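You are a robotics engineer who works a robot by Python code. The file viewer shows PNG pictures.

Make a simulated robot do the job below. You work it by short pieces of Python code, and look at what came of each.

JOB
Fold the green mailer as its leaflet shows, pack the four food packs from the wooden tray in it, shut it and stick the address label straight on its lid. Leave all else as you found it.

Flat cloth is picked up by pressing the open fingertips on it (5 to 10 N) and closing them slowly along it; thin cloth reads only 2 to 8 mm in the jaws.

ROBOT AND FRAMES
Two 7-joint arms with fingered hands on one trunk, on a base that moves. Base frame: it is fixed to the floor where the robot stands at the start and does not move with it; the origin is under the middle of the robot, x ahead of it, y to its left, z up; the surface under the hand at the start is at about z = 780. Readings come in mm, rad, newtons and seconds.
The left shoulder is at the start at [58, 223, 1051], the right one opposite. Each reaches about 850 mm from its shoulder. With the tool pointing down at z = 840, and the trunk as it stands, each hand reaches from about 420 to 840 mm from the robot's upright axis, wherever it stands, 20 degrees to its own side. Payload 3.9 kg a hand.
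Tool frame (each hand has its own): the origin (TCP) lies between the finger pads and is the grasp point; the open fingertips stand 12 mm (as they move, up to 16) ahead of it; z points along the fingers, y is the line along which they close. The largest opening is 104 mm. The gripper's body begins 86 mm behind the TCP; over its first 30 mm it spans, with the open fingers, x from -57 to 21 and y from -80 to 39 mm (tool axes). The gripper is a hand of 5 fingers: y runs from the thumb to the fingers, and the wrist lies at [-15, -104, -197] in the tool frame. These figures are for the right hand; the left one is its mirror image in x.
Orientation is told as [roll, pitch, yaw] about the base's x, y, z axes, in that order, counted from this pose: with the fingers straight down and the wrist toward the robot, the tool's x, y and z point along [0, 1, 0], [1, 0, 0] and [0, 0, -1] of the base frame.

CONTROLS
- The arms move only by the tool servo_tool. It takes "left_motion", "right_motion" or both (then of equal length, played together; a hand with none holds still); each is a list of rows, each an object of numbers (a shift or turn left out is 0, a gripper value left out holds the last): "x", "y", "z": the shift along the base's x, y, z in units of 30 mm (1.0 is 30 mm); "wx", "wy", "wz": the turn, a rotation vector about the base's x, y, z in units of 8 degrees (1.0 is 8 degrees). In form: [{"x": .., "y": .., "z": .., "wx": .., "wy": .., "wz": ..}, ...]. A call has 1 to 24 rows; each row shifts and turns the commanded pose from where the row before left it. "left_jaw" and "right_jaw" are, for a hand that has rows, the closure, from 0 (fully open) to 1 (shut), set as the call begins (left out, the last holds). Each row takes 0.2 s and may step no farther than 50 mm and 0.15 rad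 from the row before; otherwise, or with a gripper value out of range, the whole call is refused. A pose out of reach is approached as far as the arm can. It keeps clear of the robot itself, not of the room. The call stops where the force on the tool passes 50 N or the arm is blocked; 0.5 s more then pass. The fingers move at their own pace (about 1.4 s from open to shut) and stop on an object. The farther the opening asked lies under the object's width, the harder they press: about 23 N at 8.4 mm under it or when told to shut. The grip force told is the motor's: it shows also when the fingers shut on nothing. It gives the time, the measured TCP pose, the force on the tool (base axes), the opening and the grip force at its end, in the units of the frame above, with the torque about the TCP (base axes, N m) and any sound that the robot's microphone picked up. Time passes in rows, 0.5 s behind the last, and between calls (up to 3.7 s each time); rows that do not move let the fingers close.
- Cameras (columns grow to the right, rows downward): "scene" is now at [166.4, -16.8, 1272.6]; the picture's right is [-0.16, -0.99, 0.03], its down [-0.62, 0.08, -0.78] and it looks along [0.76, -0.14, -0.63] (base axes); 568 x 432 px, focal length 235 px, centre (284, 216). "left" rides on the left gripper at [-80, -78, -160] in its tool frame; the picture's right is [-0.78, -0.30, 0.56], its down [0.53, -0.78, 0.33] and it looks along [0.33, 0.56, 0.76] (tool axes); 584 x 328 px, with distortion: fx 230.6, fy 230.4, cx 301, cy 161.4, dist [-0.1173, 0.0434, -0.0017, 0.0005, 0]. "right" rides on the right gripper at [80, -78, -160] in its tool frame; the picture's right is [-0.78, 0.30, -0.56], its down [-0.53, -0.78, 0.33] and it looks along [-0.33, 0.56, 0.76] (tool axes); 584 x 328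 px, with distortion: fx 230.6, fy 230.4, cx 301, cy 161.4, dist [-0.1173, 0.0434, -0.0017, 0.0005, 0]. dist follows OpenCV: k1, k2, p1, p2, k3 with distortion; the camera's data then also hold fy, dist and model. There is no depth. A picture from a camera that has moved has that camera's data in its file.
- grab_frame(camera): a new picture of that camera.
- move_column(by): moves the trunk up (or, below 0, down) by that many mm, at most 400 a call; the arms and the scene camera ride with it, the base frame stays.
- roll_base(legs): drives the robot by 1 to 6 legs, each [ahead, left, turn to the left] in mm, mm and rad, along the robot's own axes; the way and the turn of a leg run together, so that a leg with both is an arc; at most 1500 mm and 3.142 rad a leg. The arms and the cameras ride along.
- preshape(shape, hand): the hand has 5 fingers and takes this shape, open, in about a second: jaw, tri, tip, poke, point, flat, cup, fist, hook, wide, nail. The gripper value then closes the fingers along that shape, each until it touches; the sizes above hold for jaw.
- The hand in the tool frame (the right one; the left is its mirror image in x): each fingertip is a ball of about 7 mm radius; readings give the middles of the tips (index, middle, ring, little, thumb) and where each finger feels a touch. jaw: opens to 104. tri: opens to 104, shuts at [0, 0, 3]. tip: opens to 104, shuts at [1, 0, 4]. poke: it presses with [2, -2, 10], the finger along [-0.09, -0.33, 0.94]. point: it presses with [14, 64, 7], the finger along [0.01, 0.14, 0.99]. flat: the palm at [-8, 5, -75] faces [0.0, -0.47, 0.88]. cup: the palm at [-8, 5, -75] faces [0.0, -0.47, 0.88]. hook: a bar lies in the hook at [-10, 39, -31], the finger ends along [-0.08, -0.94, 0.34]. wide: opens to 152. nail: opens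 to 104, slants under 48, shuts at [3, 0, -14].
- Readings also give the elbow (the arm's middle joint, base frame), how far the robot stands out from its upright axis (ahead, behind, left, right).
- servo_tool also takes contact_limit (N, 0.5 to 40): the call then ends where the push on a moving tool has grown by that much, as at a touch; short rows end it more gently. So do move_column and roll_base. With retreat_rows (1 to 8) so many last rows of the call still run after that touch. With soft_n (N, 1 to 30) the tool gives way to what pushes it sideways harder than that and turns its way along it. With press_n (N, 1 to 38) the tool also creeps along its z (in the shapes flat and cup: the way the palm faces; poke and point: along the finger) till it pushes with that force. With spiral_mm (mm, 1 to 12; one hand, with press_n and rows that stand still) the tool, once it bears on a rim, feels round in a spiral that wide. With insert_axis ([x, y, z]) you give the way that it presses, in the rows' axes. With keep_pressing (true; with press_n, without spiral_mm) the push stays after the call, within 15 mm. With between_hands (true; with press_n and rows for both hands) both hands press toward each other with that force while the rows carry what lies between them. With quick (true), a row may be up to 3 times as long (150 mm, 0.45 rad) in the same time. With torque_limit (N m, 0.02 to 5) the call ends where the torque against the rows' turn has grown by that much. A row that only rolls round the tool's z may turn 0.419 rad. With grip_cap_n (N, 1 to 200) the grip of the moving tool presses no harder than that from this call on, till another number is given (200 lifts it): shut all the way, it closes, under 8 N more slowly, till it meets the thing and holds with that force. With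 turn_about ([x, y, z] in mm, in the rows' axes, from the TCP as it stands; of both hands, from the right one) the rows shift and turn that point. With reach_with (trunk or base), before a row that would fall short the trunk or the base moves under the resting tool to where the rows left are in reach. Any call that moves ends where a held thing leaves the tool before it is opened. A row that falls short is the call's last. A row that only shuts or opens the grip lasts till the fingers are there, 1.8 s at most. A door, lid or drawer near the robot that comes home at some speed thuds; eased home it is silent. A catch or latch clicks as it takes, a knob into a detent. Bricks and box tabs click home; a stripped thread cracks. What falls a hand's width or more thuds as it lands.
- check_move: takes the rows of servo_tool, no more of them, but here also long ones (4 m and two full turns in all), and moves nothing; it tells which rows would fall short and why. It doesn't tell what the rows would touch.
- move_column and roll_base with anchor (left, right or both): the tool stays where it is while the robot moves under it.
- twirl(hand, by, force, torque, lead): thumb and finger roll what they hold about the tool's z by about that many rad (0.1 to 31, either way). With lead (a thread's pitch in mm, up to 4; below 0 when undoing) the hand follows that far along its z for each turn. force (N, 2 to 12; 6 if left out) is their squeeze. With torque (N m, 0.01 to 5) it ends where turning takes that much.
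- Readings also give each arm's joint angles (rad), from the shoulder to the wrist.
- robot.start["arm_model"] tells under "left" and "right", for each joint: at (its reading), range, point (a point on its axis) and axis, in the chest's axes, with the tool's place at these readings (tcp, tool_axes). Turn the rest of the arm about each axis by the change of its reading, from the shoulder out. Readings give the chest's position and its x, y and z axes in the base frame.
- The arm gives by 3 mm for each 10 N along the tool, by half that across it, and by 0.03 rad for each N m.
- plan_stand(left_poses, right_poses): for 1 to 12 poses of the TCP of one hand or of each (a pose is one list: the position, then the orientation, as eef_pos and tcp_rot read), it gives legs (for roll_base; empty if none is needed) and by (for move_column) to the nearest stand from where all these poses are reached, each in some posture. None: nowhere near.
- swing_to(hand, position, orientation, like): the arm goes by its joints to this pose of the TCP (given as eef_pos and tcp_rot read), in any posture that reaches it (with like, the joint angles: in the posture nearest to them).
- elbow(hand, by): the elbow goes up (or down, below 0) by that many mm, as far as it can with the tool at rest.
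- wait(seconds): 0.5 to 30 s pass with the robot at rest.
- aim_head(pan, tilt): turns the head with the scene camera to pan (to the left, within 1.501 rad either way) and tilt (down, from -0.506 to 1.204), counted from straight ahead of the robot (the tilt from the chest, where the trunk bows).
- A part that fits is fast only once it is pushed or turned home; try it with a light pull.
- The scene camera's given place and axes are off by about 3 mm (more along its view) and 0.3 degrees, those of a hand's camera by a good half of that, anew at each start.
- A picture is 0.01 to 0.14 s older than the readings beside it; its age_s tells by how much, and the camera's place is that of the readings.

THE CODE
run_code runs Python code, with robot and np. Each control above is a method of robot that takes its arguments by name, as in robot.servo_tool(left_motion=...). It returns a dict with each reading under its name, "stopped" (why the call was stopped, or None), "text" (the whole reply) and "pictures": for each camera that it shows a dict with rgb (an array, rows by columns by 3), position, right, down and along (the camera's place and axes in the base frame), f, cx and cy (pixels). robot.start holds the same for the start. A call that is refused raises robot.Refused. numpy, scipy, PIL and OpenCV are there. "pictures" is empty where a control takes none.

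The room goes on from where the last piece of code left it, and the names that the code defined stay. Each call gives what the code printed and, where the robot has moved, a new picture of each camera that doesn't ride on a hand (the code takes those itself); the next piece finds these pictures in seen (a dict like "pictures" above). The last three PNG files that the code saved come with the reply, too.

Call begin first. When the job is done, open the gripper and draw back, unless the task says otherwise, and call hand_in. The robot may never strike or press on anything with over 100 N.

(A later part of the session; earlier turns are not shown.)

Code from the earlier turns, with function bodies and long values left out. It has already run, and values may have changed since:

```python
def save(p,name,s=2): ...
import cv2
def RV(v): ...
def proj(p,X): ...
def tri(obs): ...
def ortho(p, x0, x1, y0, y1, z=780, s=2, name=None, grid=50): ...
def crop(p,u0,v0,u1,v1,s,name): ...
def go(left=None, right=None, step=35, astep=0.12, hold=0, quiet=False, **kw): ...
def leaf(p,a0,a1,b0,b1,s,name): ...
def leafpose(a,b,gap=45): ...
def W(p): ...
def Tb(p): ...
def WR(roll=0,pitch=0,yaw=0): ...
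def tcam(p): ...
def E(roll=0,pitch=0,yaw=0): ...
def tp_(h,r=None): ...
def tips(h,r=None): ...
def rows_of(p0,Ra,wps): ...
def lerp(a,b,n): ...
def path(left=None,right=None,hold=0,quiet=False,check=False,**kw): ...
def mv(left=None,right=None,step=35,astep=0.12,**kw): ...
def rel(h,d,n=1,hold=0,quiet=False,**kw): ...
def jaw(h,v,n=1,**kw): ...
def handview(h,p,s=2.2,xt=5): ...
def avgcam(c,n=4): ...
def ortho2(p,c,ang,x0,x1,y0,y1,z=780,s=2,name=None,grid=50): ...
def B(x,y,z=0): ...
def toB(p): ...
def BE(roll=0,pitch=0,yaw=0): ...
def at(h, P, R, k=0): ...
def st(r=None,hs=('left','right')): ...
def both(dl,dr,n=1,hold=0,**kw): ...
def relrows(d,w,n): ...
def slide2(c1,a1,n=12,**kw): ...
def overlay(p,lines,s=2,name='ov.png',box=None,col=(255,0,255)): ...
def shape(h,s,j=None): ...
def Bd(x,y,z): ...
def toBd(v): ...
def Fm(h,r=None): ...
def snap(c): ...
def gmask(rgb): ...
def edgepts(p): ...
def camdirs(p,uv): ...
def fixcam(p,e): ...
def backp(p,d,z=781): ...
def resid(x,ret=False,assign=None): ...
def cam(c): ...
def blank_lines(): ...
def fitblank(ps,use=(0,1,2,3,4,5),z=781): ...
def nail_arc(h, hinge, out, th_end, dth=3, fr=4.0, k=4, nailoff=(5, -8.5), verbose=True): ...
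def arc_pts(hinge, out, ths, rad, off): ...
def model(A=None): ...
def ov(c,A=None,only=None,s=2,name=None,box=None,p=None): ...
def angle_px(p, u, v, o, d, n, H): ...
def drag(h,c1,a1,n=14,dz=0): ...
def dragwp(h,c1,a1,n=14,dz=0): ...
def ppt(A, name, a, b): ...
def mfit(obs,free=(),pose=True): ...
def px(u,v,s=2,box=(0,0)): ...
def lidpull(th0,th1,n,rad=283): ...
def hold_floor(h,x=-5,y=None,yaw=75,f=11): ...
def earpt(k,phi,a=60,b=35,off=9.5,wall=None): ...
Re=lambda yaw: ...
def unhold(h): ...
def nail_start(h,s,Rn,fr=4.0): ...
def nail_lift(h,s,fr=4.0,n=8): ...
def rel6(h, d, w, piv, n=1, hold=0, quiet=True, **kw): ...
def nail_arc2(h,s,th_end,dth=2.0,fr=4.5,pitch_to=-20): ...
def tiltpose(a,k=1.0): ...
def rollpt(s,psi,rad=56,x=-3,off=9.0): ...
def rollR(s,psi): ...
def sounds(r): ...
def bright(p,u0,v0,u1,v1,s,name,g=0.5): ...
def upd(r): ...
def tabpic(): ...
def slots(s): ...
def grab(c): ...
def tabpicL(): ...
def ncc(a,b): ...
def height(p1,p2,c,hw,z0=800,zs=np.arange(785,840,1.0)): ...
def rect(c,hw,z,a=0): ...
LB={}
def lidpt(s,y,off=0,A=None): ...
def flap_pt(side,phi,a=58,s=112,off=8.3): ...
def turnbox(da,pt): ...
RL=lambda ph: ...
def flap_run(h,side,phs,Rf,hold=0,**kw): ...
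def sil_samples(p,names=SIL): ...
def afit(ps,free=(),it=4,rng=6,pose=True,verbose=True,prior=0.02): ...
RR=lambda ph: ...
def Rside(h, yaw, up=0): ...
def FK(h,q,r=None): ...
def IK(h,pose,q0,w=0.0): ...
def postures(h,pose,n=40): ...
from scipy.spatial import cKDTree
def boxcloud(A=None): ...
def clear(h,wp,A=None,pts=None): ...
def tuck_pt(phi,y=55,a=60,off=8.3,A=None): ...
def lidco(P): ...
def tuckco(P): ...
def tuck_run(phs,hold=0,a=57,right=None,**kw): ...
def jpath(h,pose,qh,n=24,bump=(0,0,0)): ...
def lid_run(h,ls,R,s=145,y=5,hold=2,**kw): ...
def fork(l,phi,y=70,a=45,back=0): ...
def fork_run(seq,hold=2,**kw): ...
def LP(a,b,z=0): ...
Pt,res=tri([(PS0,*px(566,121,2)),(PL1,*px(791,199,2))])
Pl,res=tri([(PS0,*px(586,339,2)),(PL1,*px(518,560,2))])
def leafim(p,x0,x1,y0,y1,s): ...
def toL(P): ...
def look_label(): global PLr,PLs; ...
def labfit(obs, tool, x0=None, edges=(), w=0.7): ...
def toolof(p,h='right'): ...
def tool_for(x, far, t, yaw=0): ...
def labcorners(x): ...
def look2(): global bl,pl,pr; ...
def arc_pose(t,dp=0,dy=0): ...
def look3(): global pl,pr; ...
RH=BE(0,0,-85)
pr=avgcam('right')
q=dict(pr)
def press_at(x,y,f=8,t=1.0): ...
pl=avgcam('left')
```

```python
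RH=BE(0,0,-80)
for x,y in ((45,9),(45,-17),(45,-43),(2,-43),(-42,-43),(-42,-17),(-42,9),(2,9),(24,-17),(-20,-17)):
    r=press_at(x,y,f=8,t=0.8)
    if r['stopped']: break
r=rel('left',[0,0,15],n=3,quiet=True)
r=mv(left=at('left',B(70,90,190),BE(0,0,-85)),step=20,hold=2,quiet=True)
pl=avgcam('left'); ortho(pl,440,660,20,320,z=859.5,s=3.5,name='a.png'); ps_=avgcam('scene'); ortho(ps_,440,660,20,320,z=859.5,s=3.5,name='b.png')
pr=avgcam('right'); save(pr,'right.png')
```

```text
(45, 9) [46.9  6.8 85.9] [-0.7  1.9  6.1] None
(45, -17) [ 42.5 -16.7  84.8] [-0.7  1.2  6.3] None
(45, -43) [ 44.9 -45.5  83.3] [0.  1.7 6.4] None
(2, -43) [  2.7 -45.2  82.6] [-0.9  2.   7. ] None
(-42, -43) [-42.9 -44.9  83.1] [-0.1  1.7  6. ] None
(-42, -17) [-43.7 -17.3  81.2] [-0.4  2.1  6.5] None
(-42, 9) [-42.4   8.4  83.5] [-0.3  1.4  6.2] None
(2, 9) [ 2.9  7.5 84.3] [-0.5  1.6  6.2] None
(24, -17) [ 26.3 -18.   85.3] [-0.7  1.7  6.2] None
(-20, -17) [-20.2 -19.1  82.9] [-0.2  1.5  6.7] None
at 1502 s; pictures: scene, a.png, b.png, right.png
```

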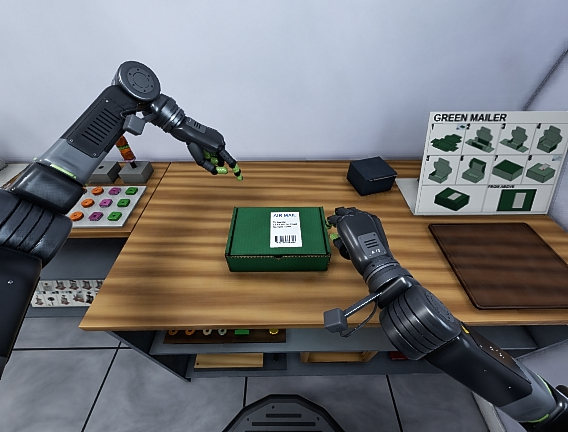

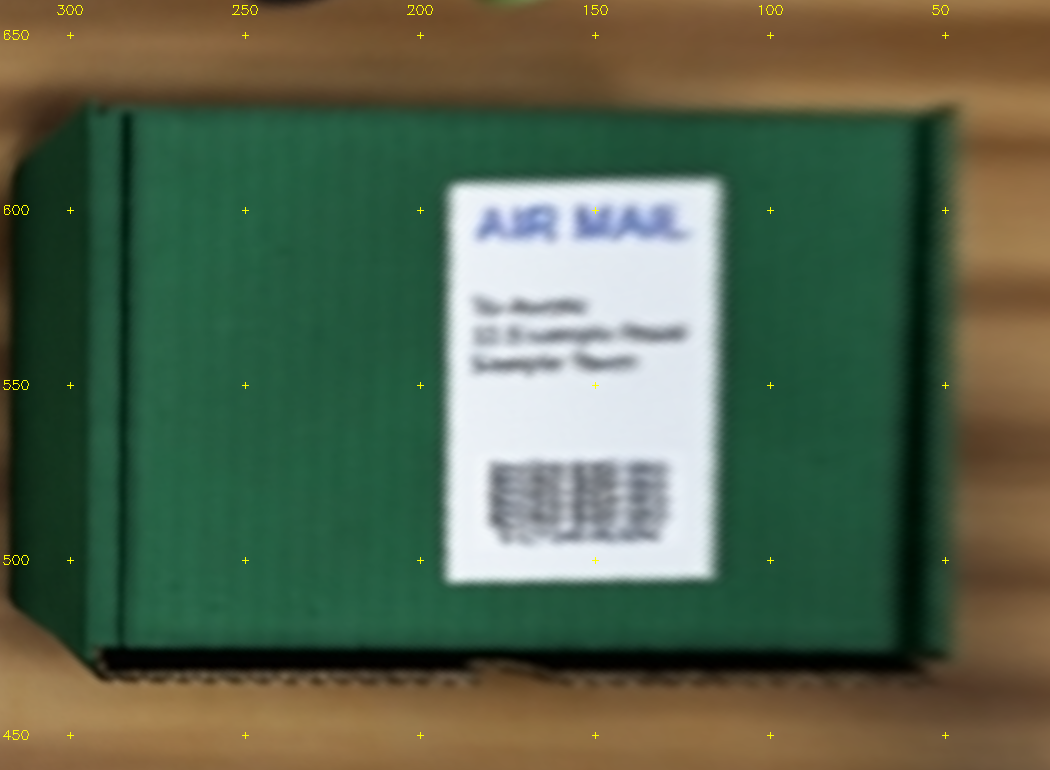

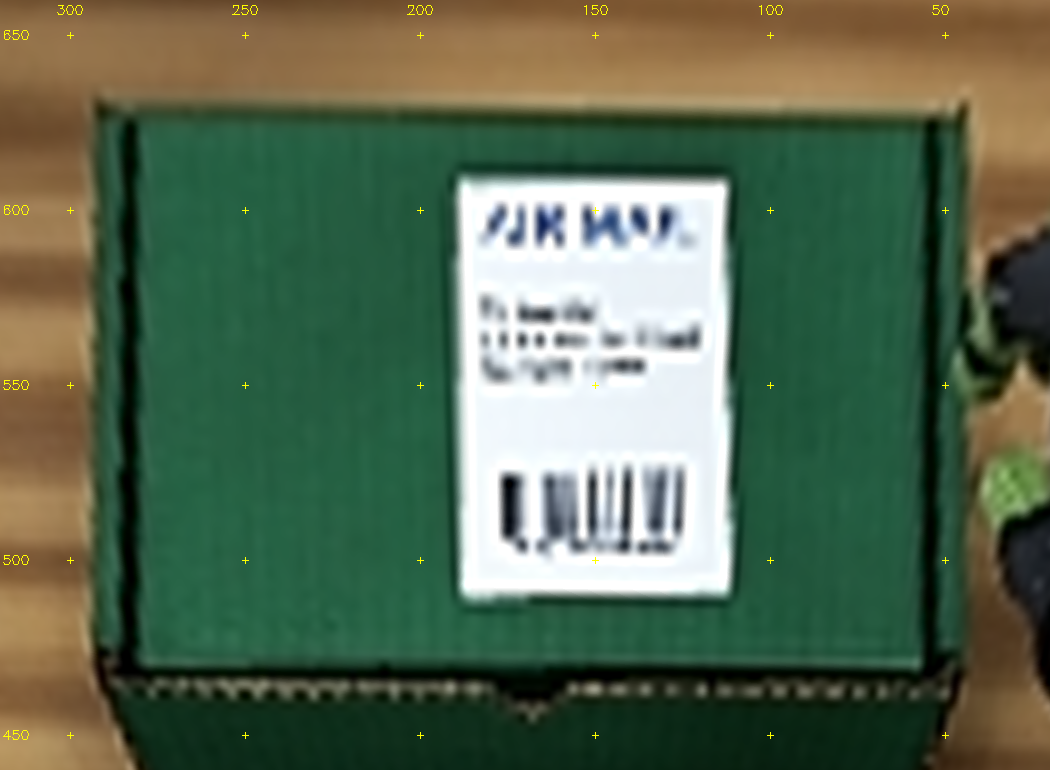

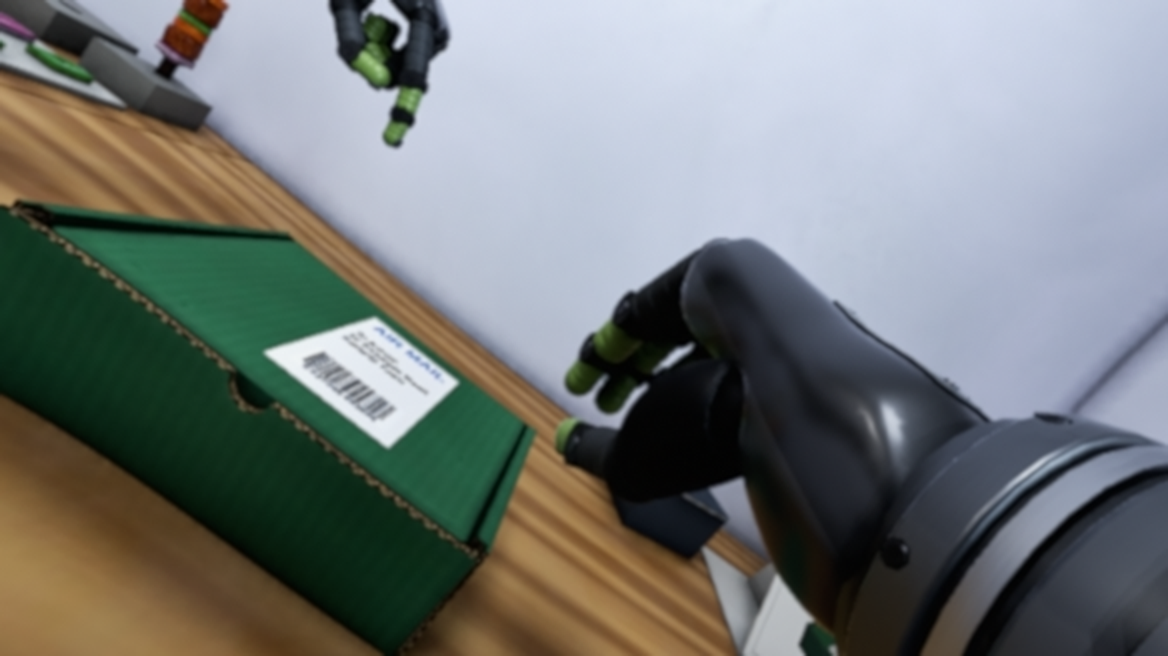

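```python
r=mv(left=at('left',B(2,-17,125),RH),step=20,quiet=True)
r=press_at(2,-17,f=15,t=3)
r=press_at(42,-17,f=8,t=0.2)
r=rel('left',[-82,0.8,0],n=20,press_n=8); print(np.round(toB(tips('left')[0]),1),Fm('left'))
r=rel('left',[0,0,15],n=3,quiet=True)
r=mv(left=at('left',B(70,90,190),BE(0,0,-85)),step=20,hold=2,quiet=True)
pl2=avgcam('left'); a=ortho(pl2,440,660,20,320,z=859.5,s=3.5,name='a.png'); ps2=avgcam('scene'); ortho(ps2,440,660,20,320,z=859.5,s=3.5,name='b.png')
def labrect(p):
    im=ortho(p,440,660,20,320,z=859.5,s=4,grid=0); m=(im.min(2)>130).astype(np.uint8); m[:, :4*110]=0; m[:,4*225:]=0; m[:4*35]=0; m[4*185:]=0
    cs,_=cv2.findContours(m,cv2.RETR_EXTERNAL,cv2.CHAIN_APPROX_NONE); c=max(cs,key=cv2.contourArea); (cx,cy),(w,h),an=cv2.minAreaRect(c)
    return round(660-cy/4,1),round(320-cx/4,1),round(w/4,1),round(h/4,1),round(an,1)
for p in (pl,pl2,ps_,ps2): print(labrect(p))
```

```text
(2, -17) [  0.7 -18.7  83.7] [-0.9  4.9 13.1] None
(42, -17) [ 43.9 -20.6  86.5] [-0.3  1.7  5.9] None
L [515.  214.5 862.2] rpy [  0.2  -1.  -80.3] F [ 3.5 -0.7  7.4] w 0.0 gf 0.0
   left_touch : [[-12.3, 65.2, 5.1], None, None, None, None]
[-35.3 -17.   83.5] [ 3.523 -0.641  7.4  ]
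(551.2, 153.6, 77.8, 115.6, 0.5)
(551.5, 150.5, 78.3, 116.1, 0.5)
(549.3, 150.3, 120.0, 77.9, 89.4)
(549.3, 150.3, 119.8, 77.9, 89.3)
at 1527 s; pictures: scene, a.png, b.png
```

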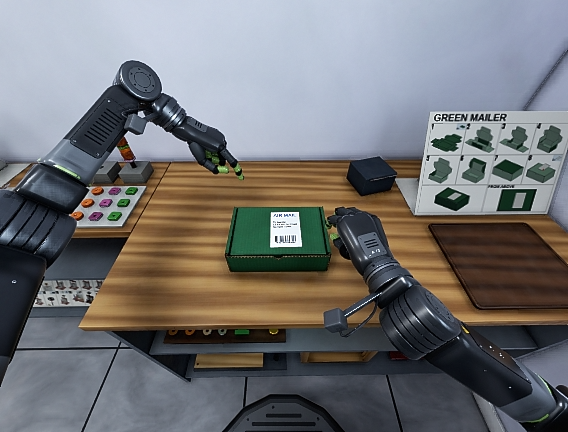

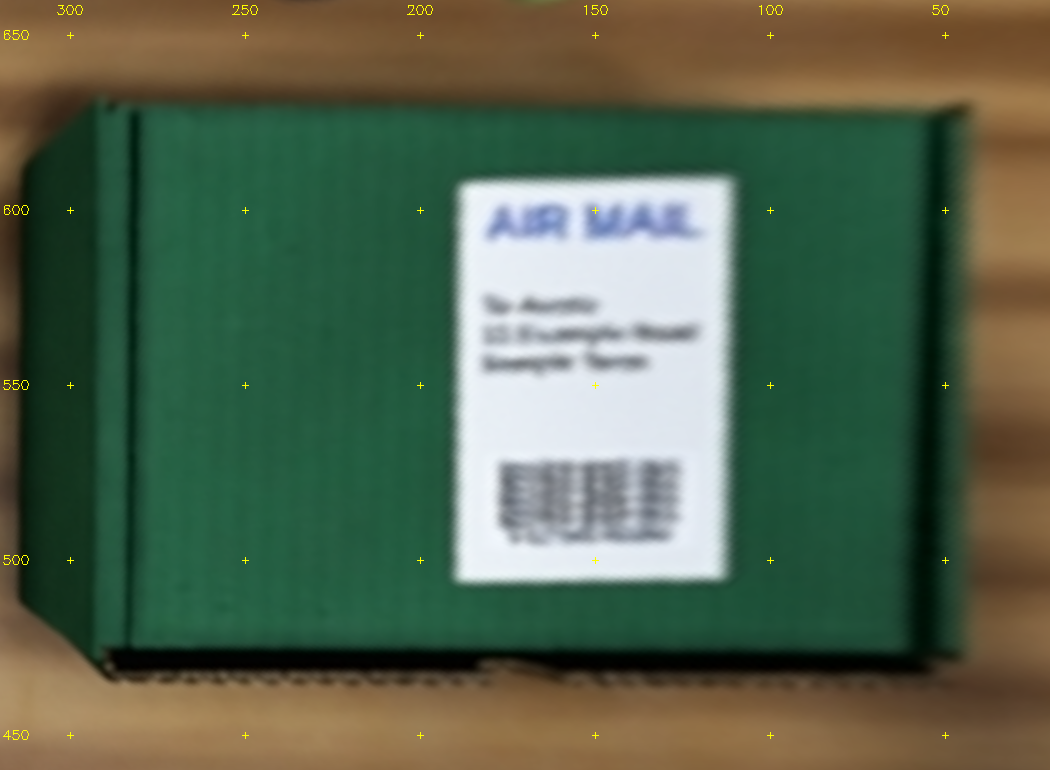

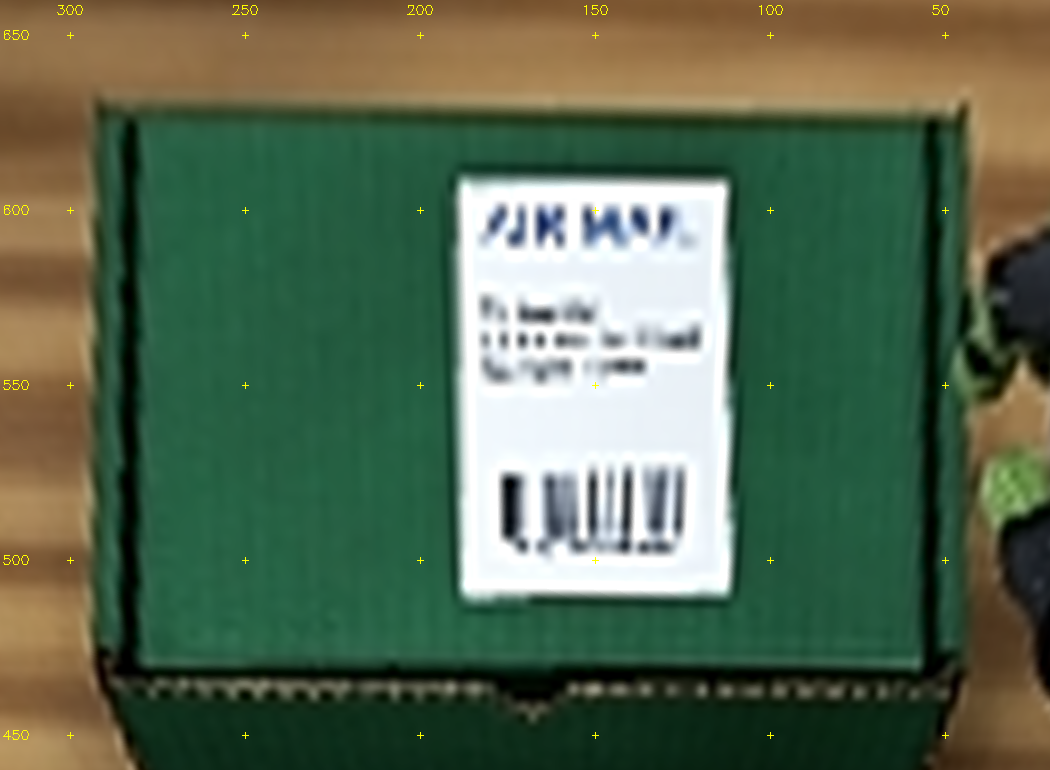

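```python
r=mv(left=(B(-40,290,230),BE(0,-10,-40)),right=(B(-70,-290,230),BE(0,-25,30)),step=25,quiet=True)
r=shape('left','jaw',0.0); r=jaw('right',0.0,n=6,grip_cap_n=200)
r=upd(robot.roll_base(legs=[[-110,0,0]])); st(r)
r=upd(robot.wait(seconds=15))
upd(robot.aim_head(pan=-0.25,tilt=0.65))
pE=avgcam('scene'); save(pE,'end.png',2)
T=np.array([[367,-290,792],[622,-290,792],[622,-573,792],[367,-573,792],[367,-290,792]],float)
Dsp=np.array([LB[k] for k in ('foot','dfl','dbl','dbr')]); Lf=np.array([Pl,Pt])
c=proj(pE,np.array([650,-150,820.]))[0].astype(int)
overlay(pE,[T,Dsp,Lf],4,'a.png',(c[0]-170,c[1]-100,c[0]+170,c[1]+110))
ortho(pE,440,660,20,320,z=859.5,s=3.5,name='b.png')
```

```text
L [504.9 340.8 974.8] rpy [  0.2  -1.4 -79.8] F [-0.5  0.6 -0.7] w 99.0 gf 0.1
R [362.1  50.9 941.4] rpy [ -3.2 -46.8  17.6] F [-0.   1.2  0.7] w 102.5 gf 0.0
at 1550 s; pictures: scene, end.png, a.png, b.png
```

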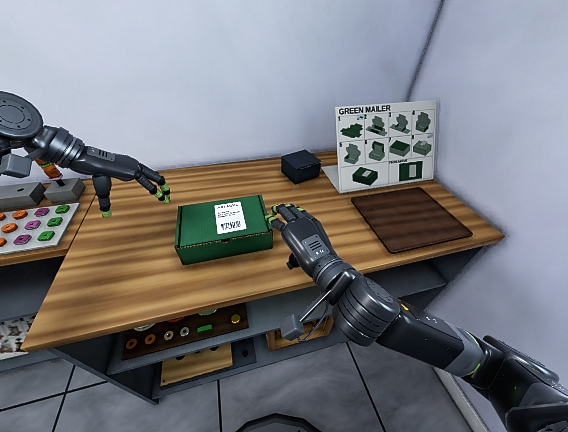

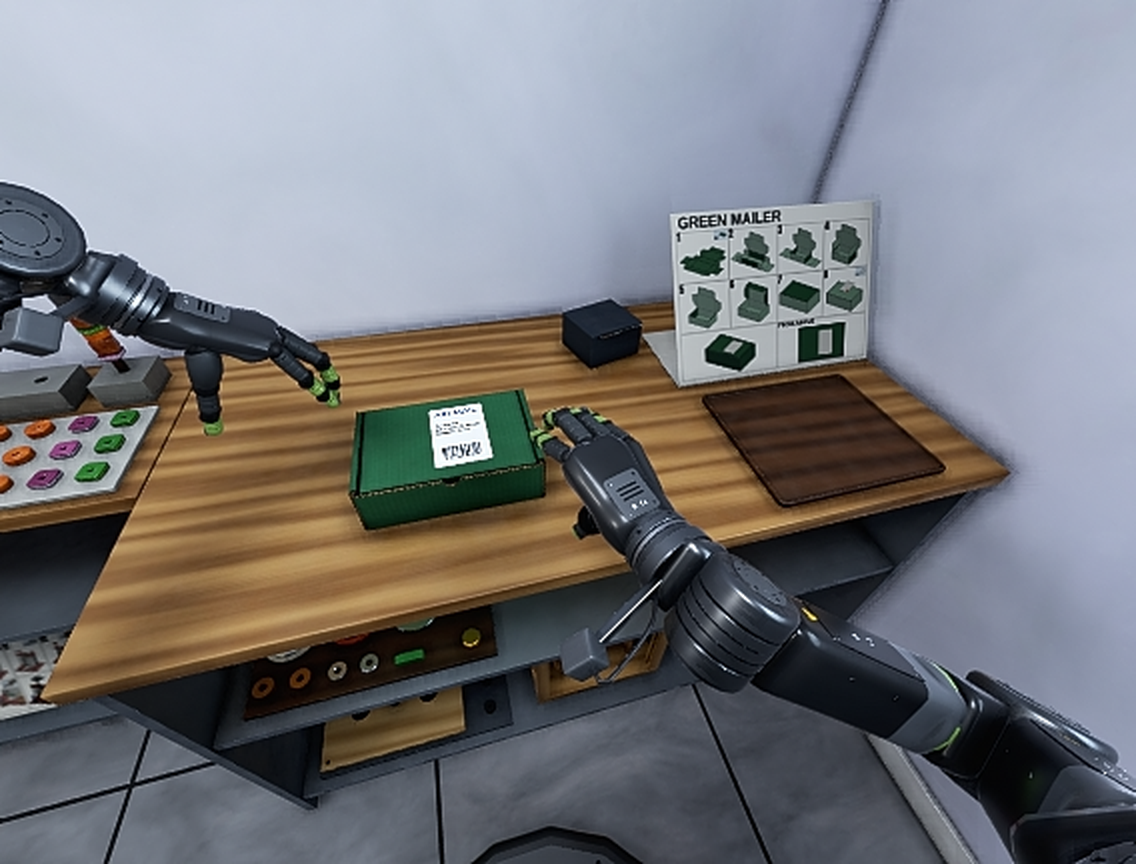

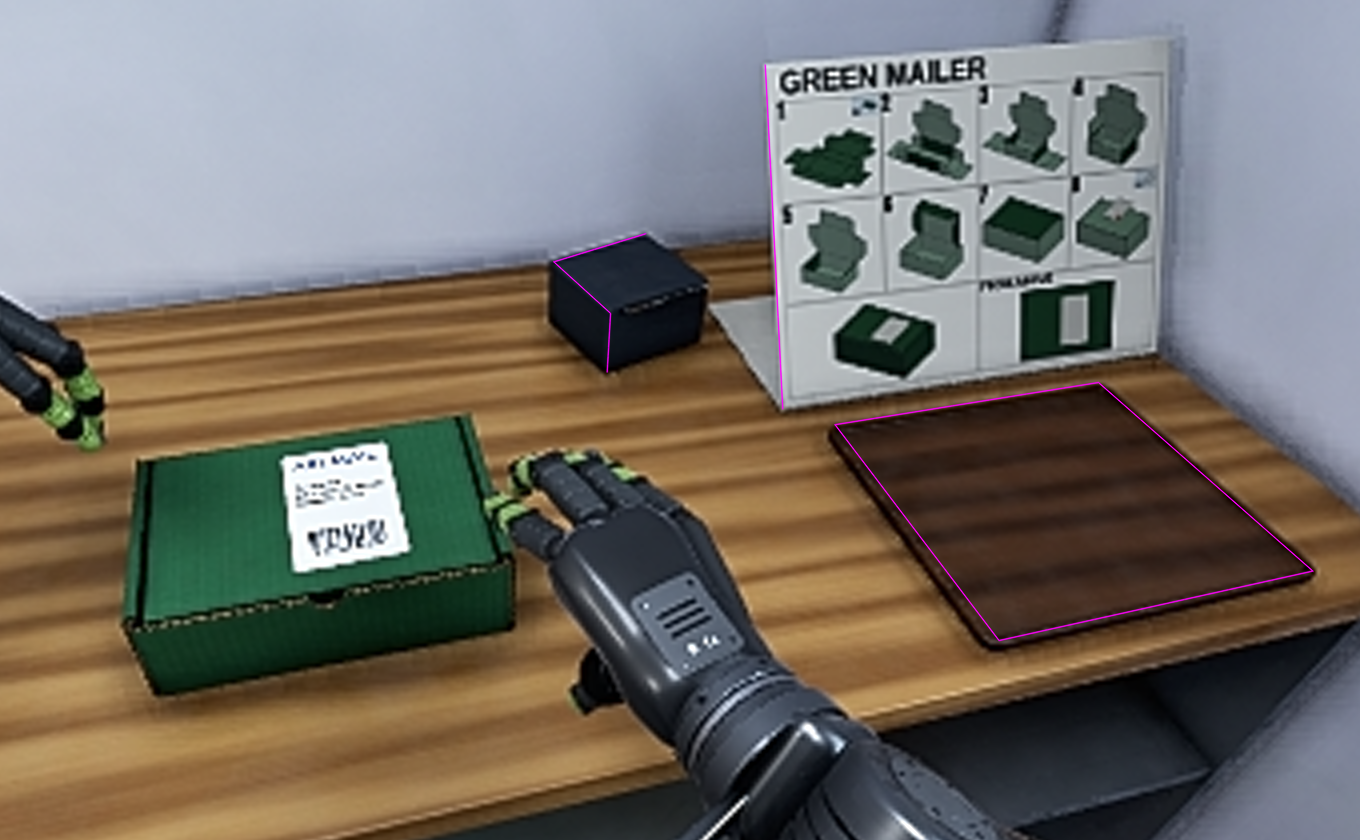

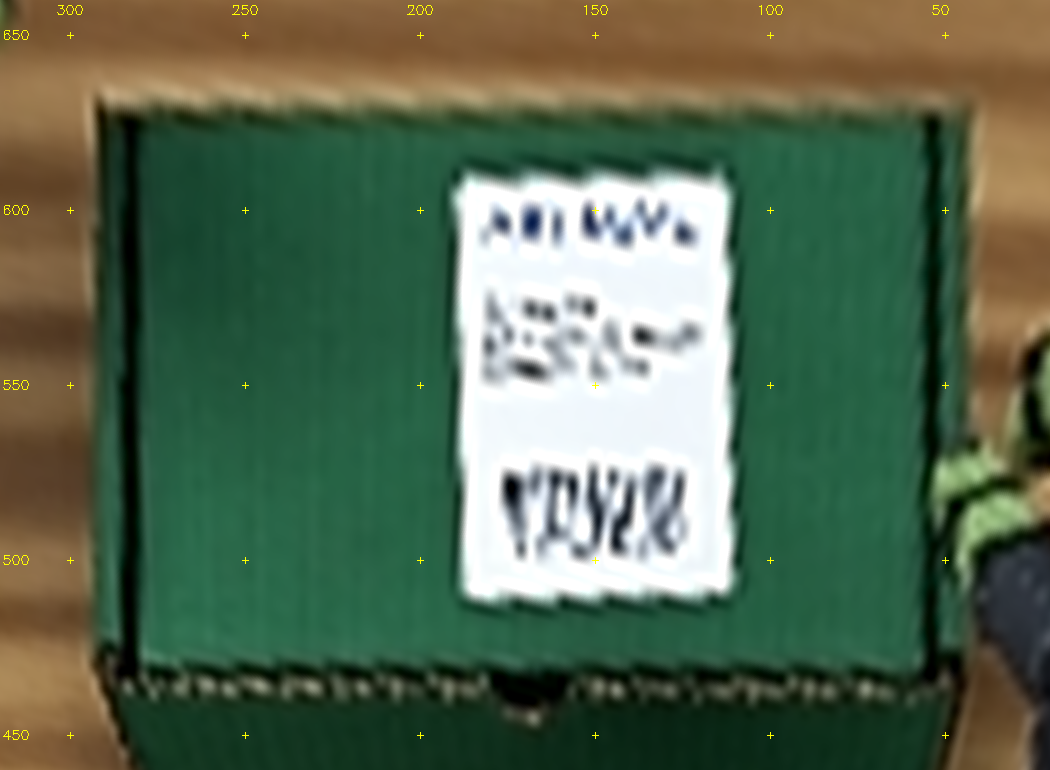

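```python
r=upd(robot.move_column(by=70))
r=upd(robot.roll_base(legs=[[-140,0,0]])); st(r)
upd(robot.aim_head(pan=-0.05,tilt=0.6))
T=cKDTree(boxcloud({'lid':93.5,'tuck':88}))
for h in ('left','right'): print(h,round(T.query(np.array([toB(t) for t in tips(h)]))[0].min()))
pE=avgcam('scene'); c=proj(pE,B(0,0,60))[0].astype(int); crop(pE,c[0]-110,c[1]-70,c[0]+170,c[1]+70,4,'a.png'); save(avgcam('right'),'right.png')
```

```text
L [ 363.9  342.1 1044.6] rpy [  0.1  -1.3 -79.6] F [-0.7  0.3 -0.3] w 99.0 gf 0.0
R [ 221.1   52.6 1012.3] rpy [ -3.2 -46.6  17.7] F [-0.4 -0.2  0.5] w 102.5 gf 0.0
left 197
right 276
at 1555 s; pictures: scene, a.png, right.png
```

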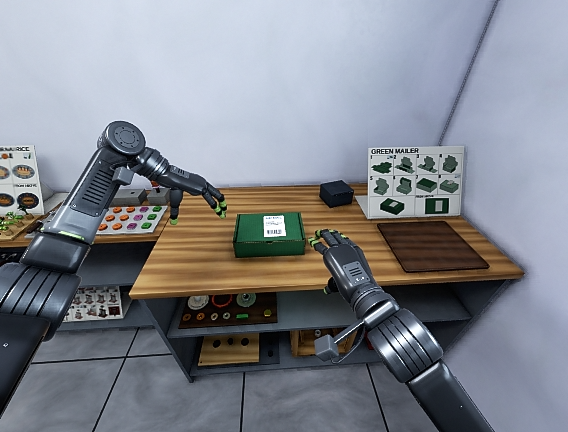

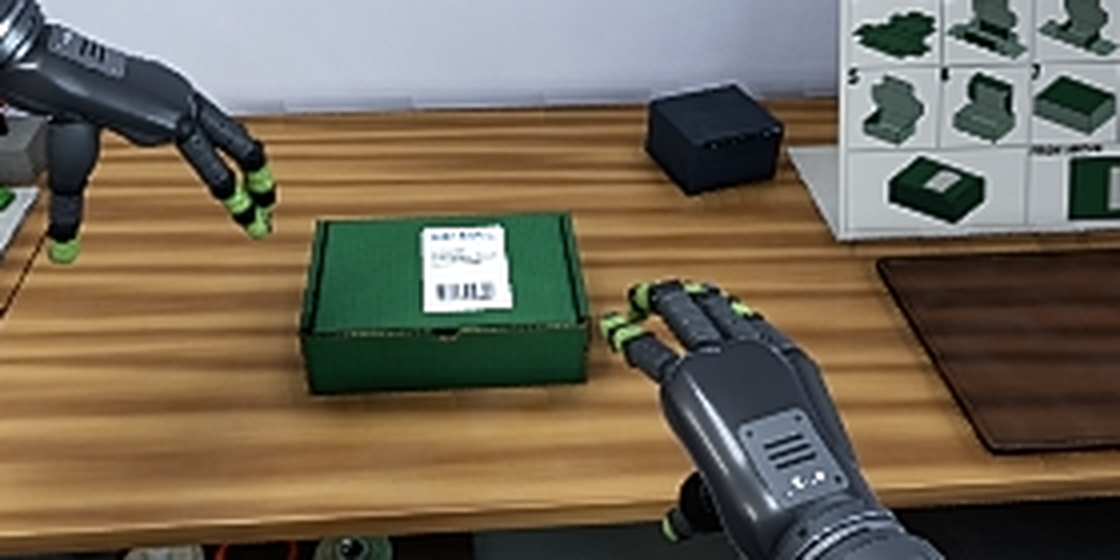

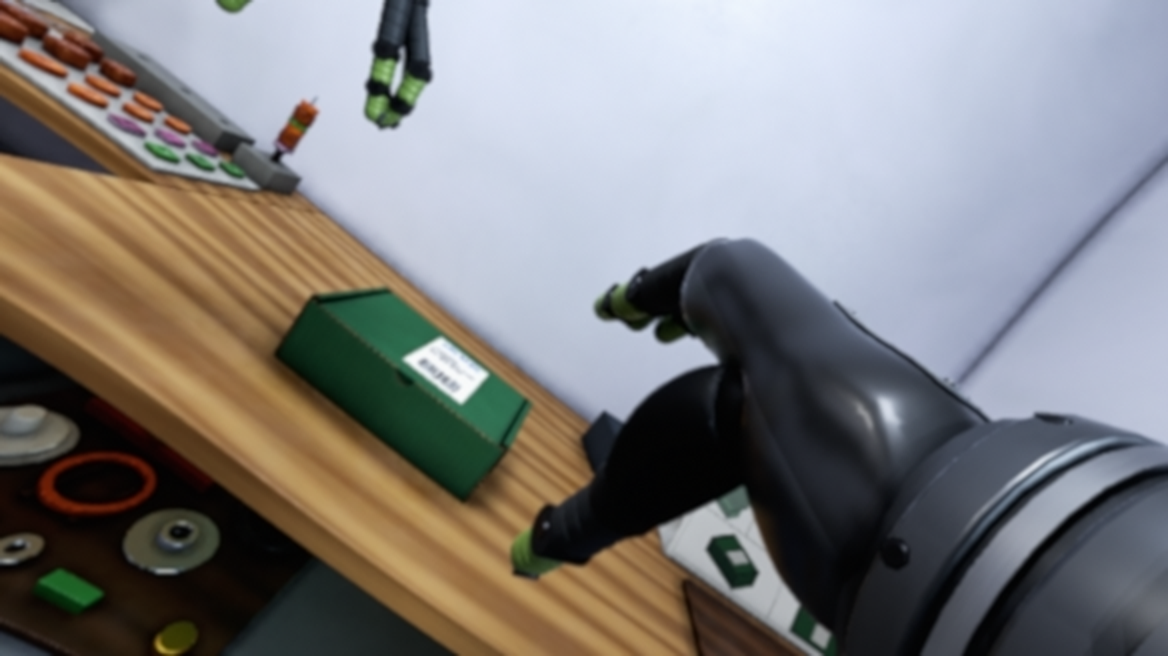

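Request:
hand_in()

```text
Handed in.
```

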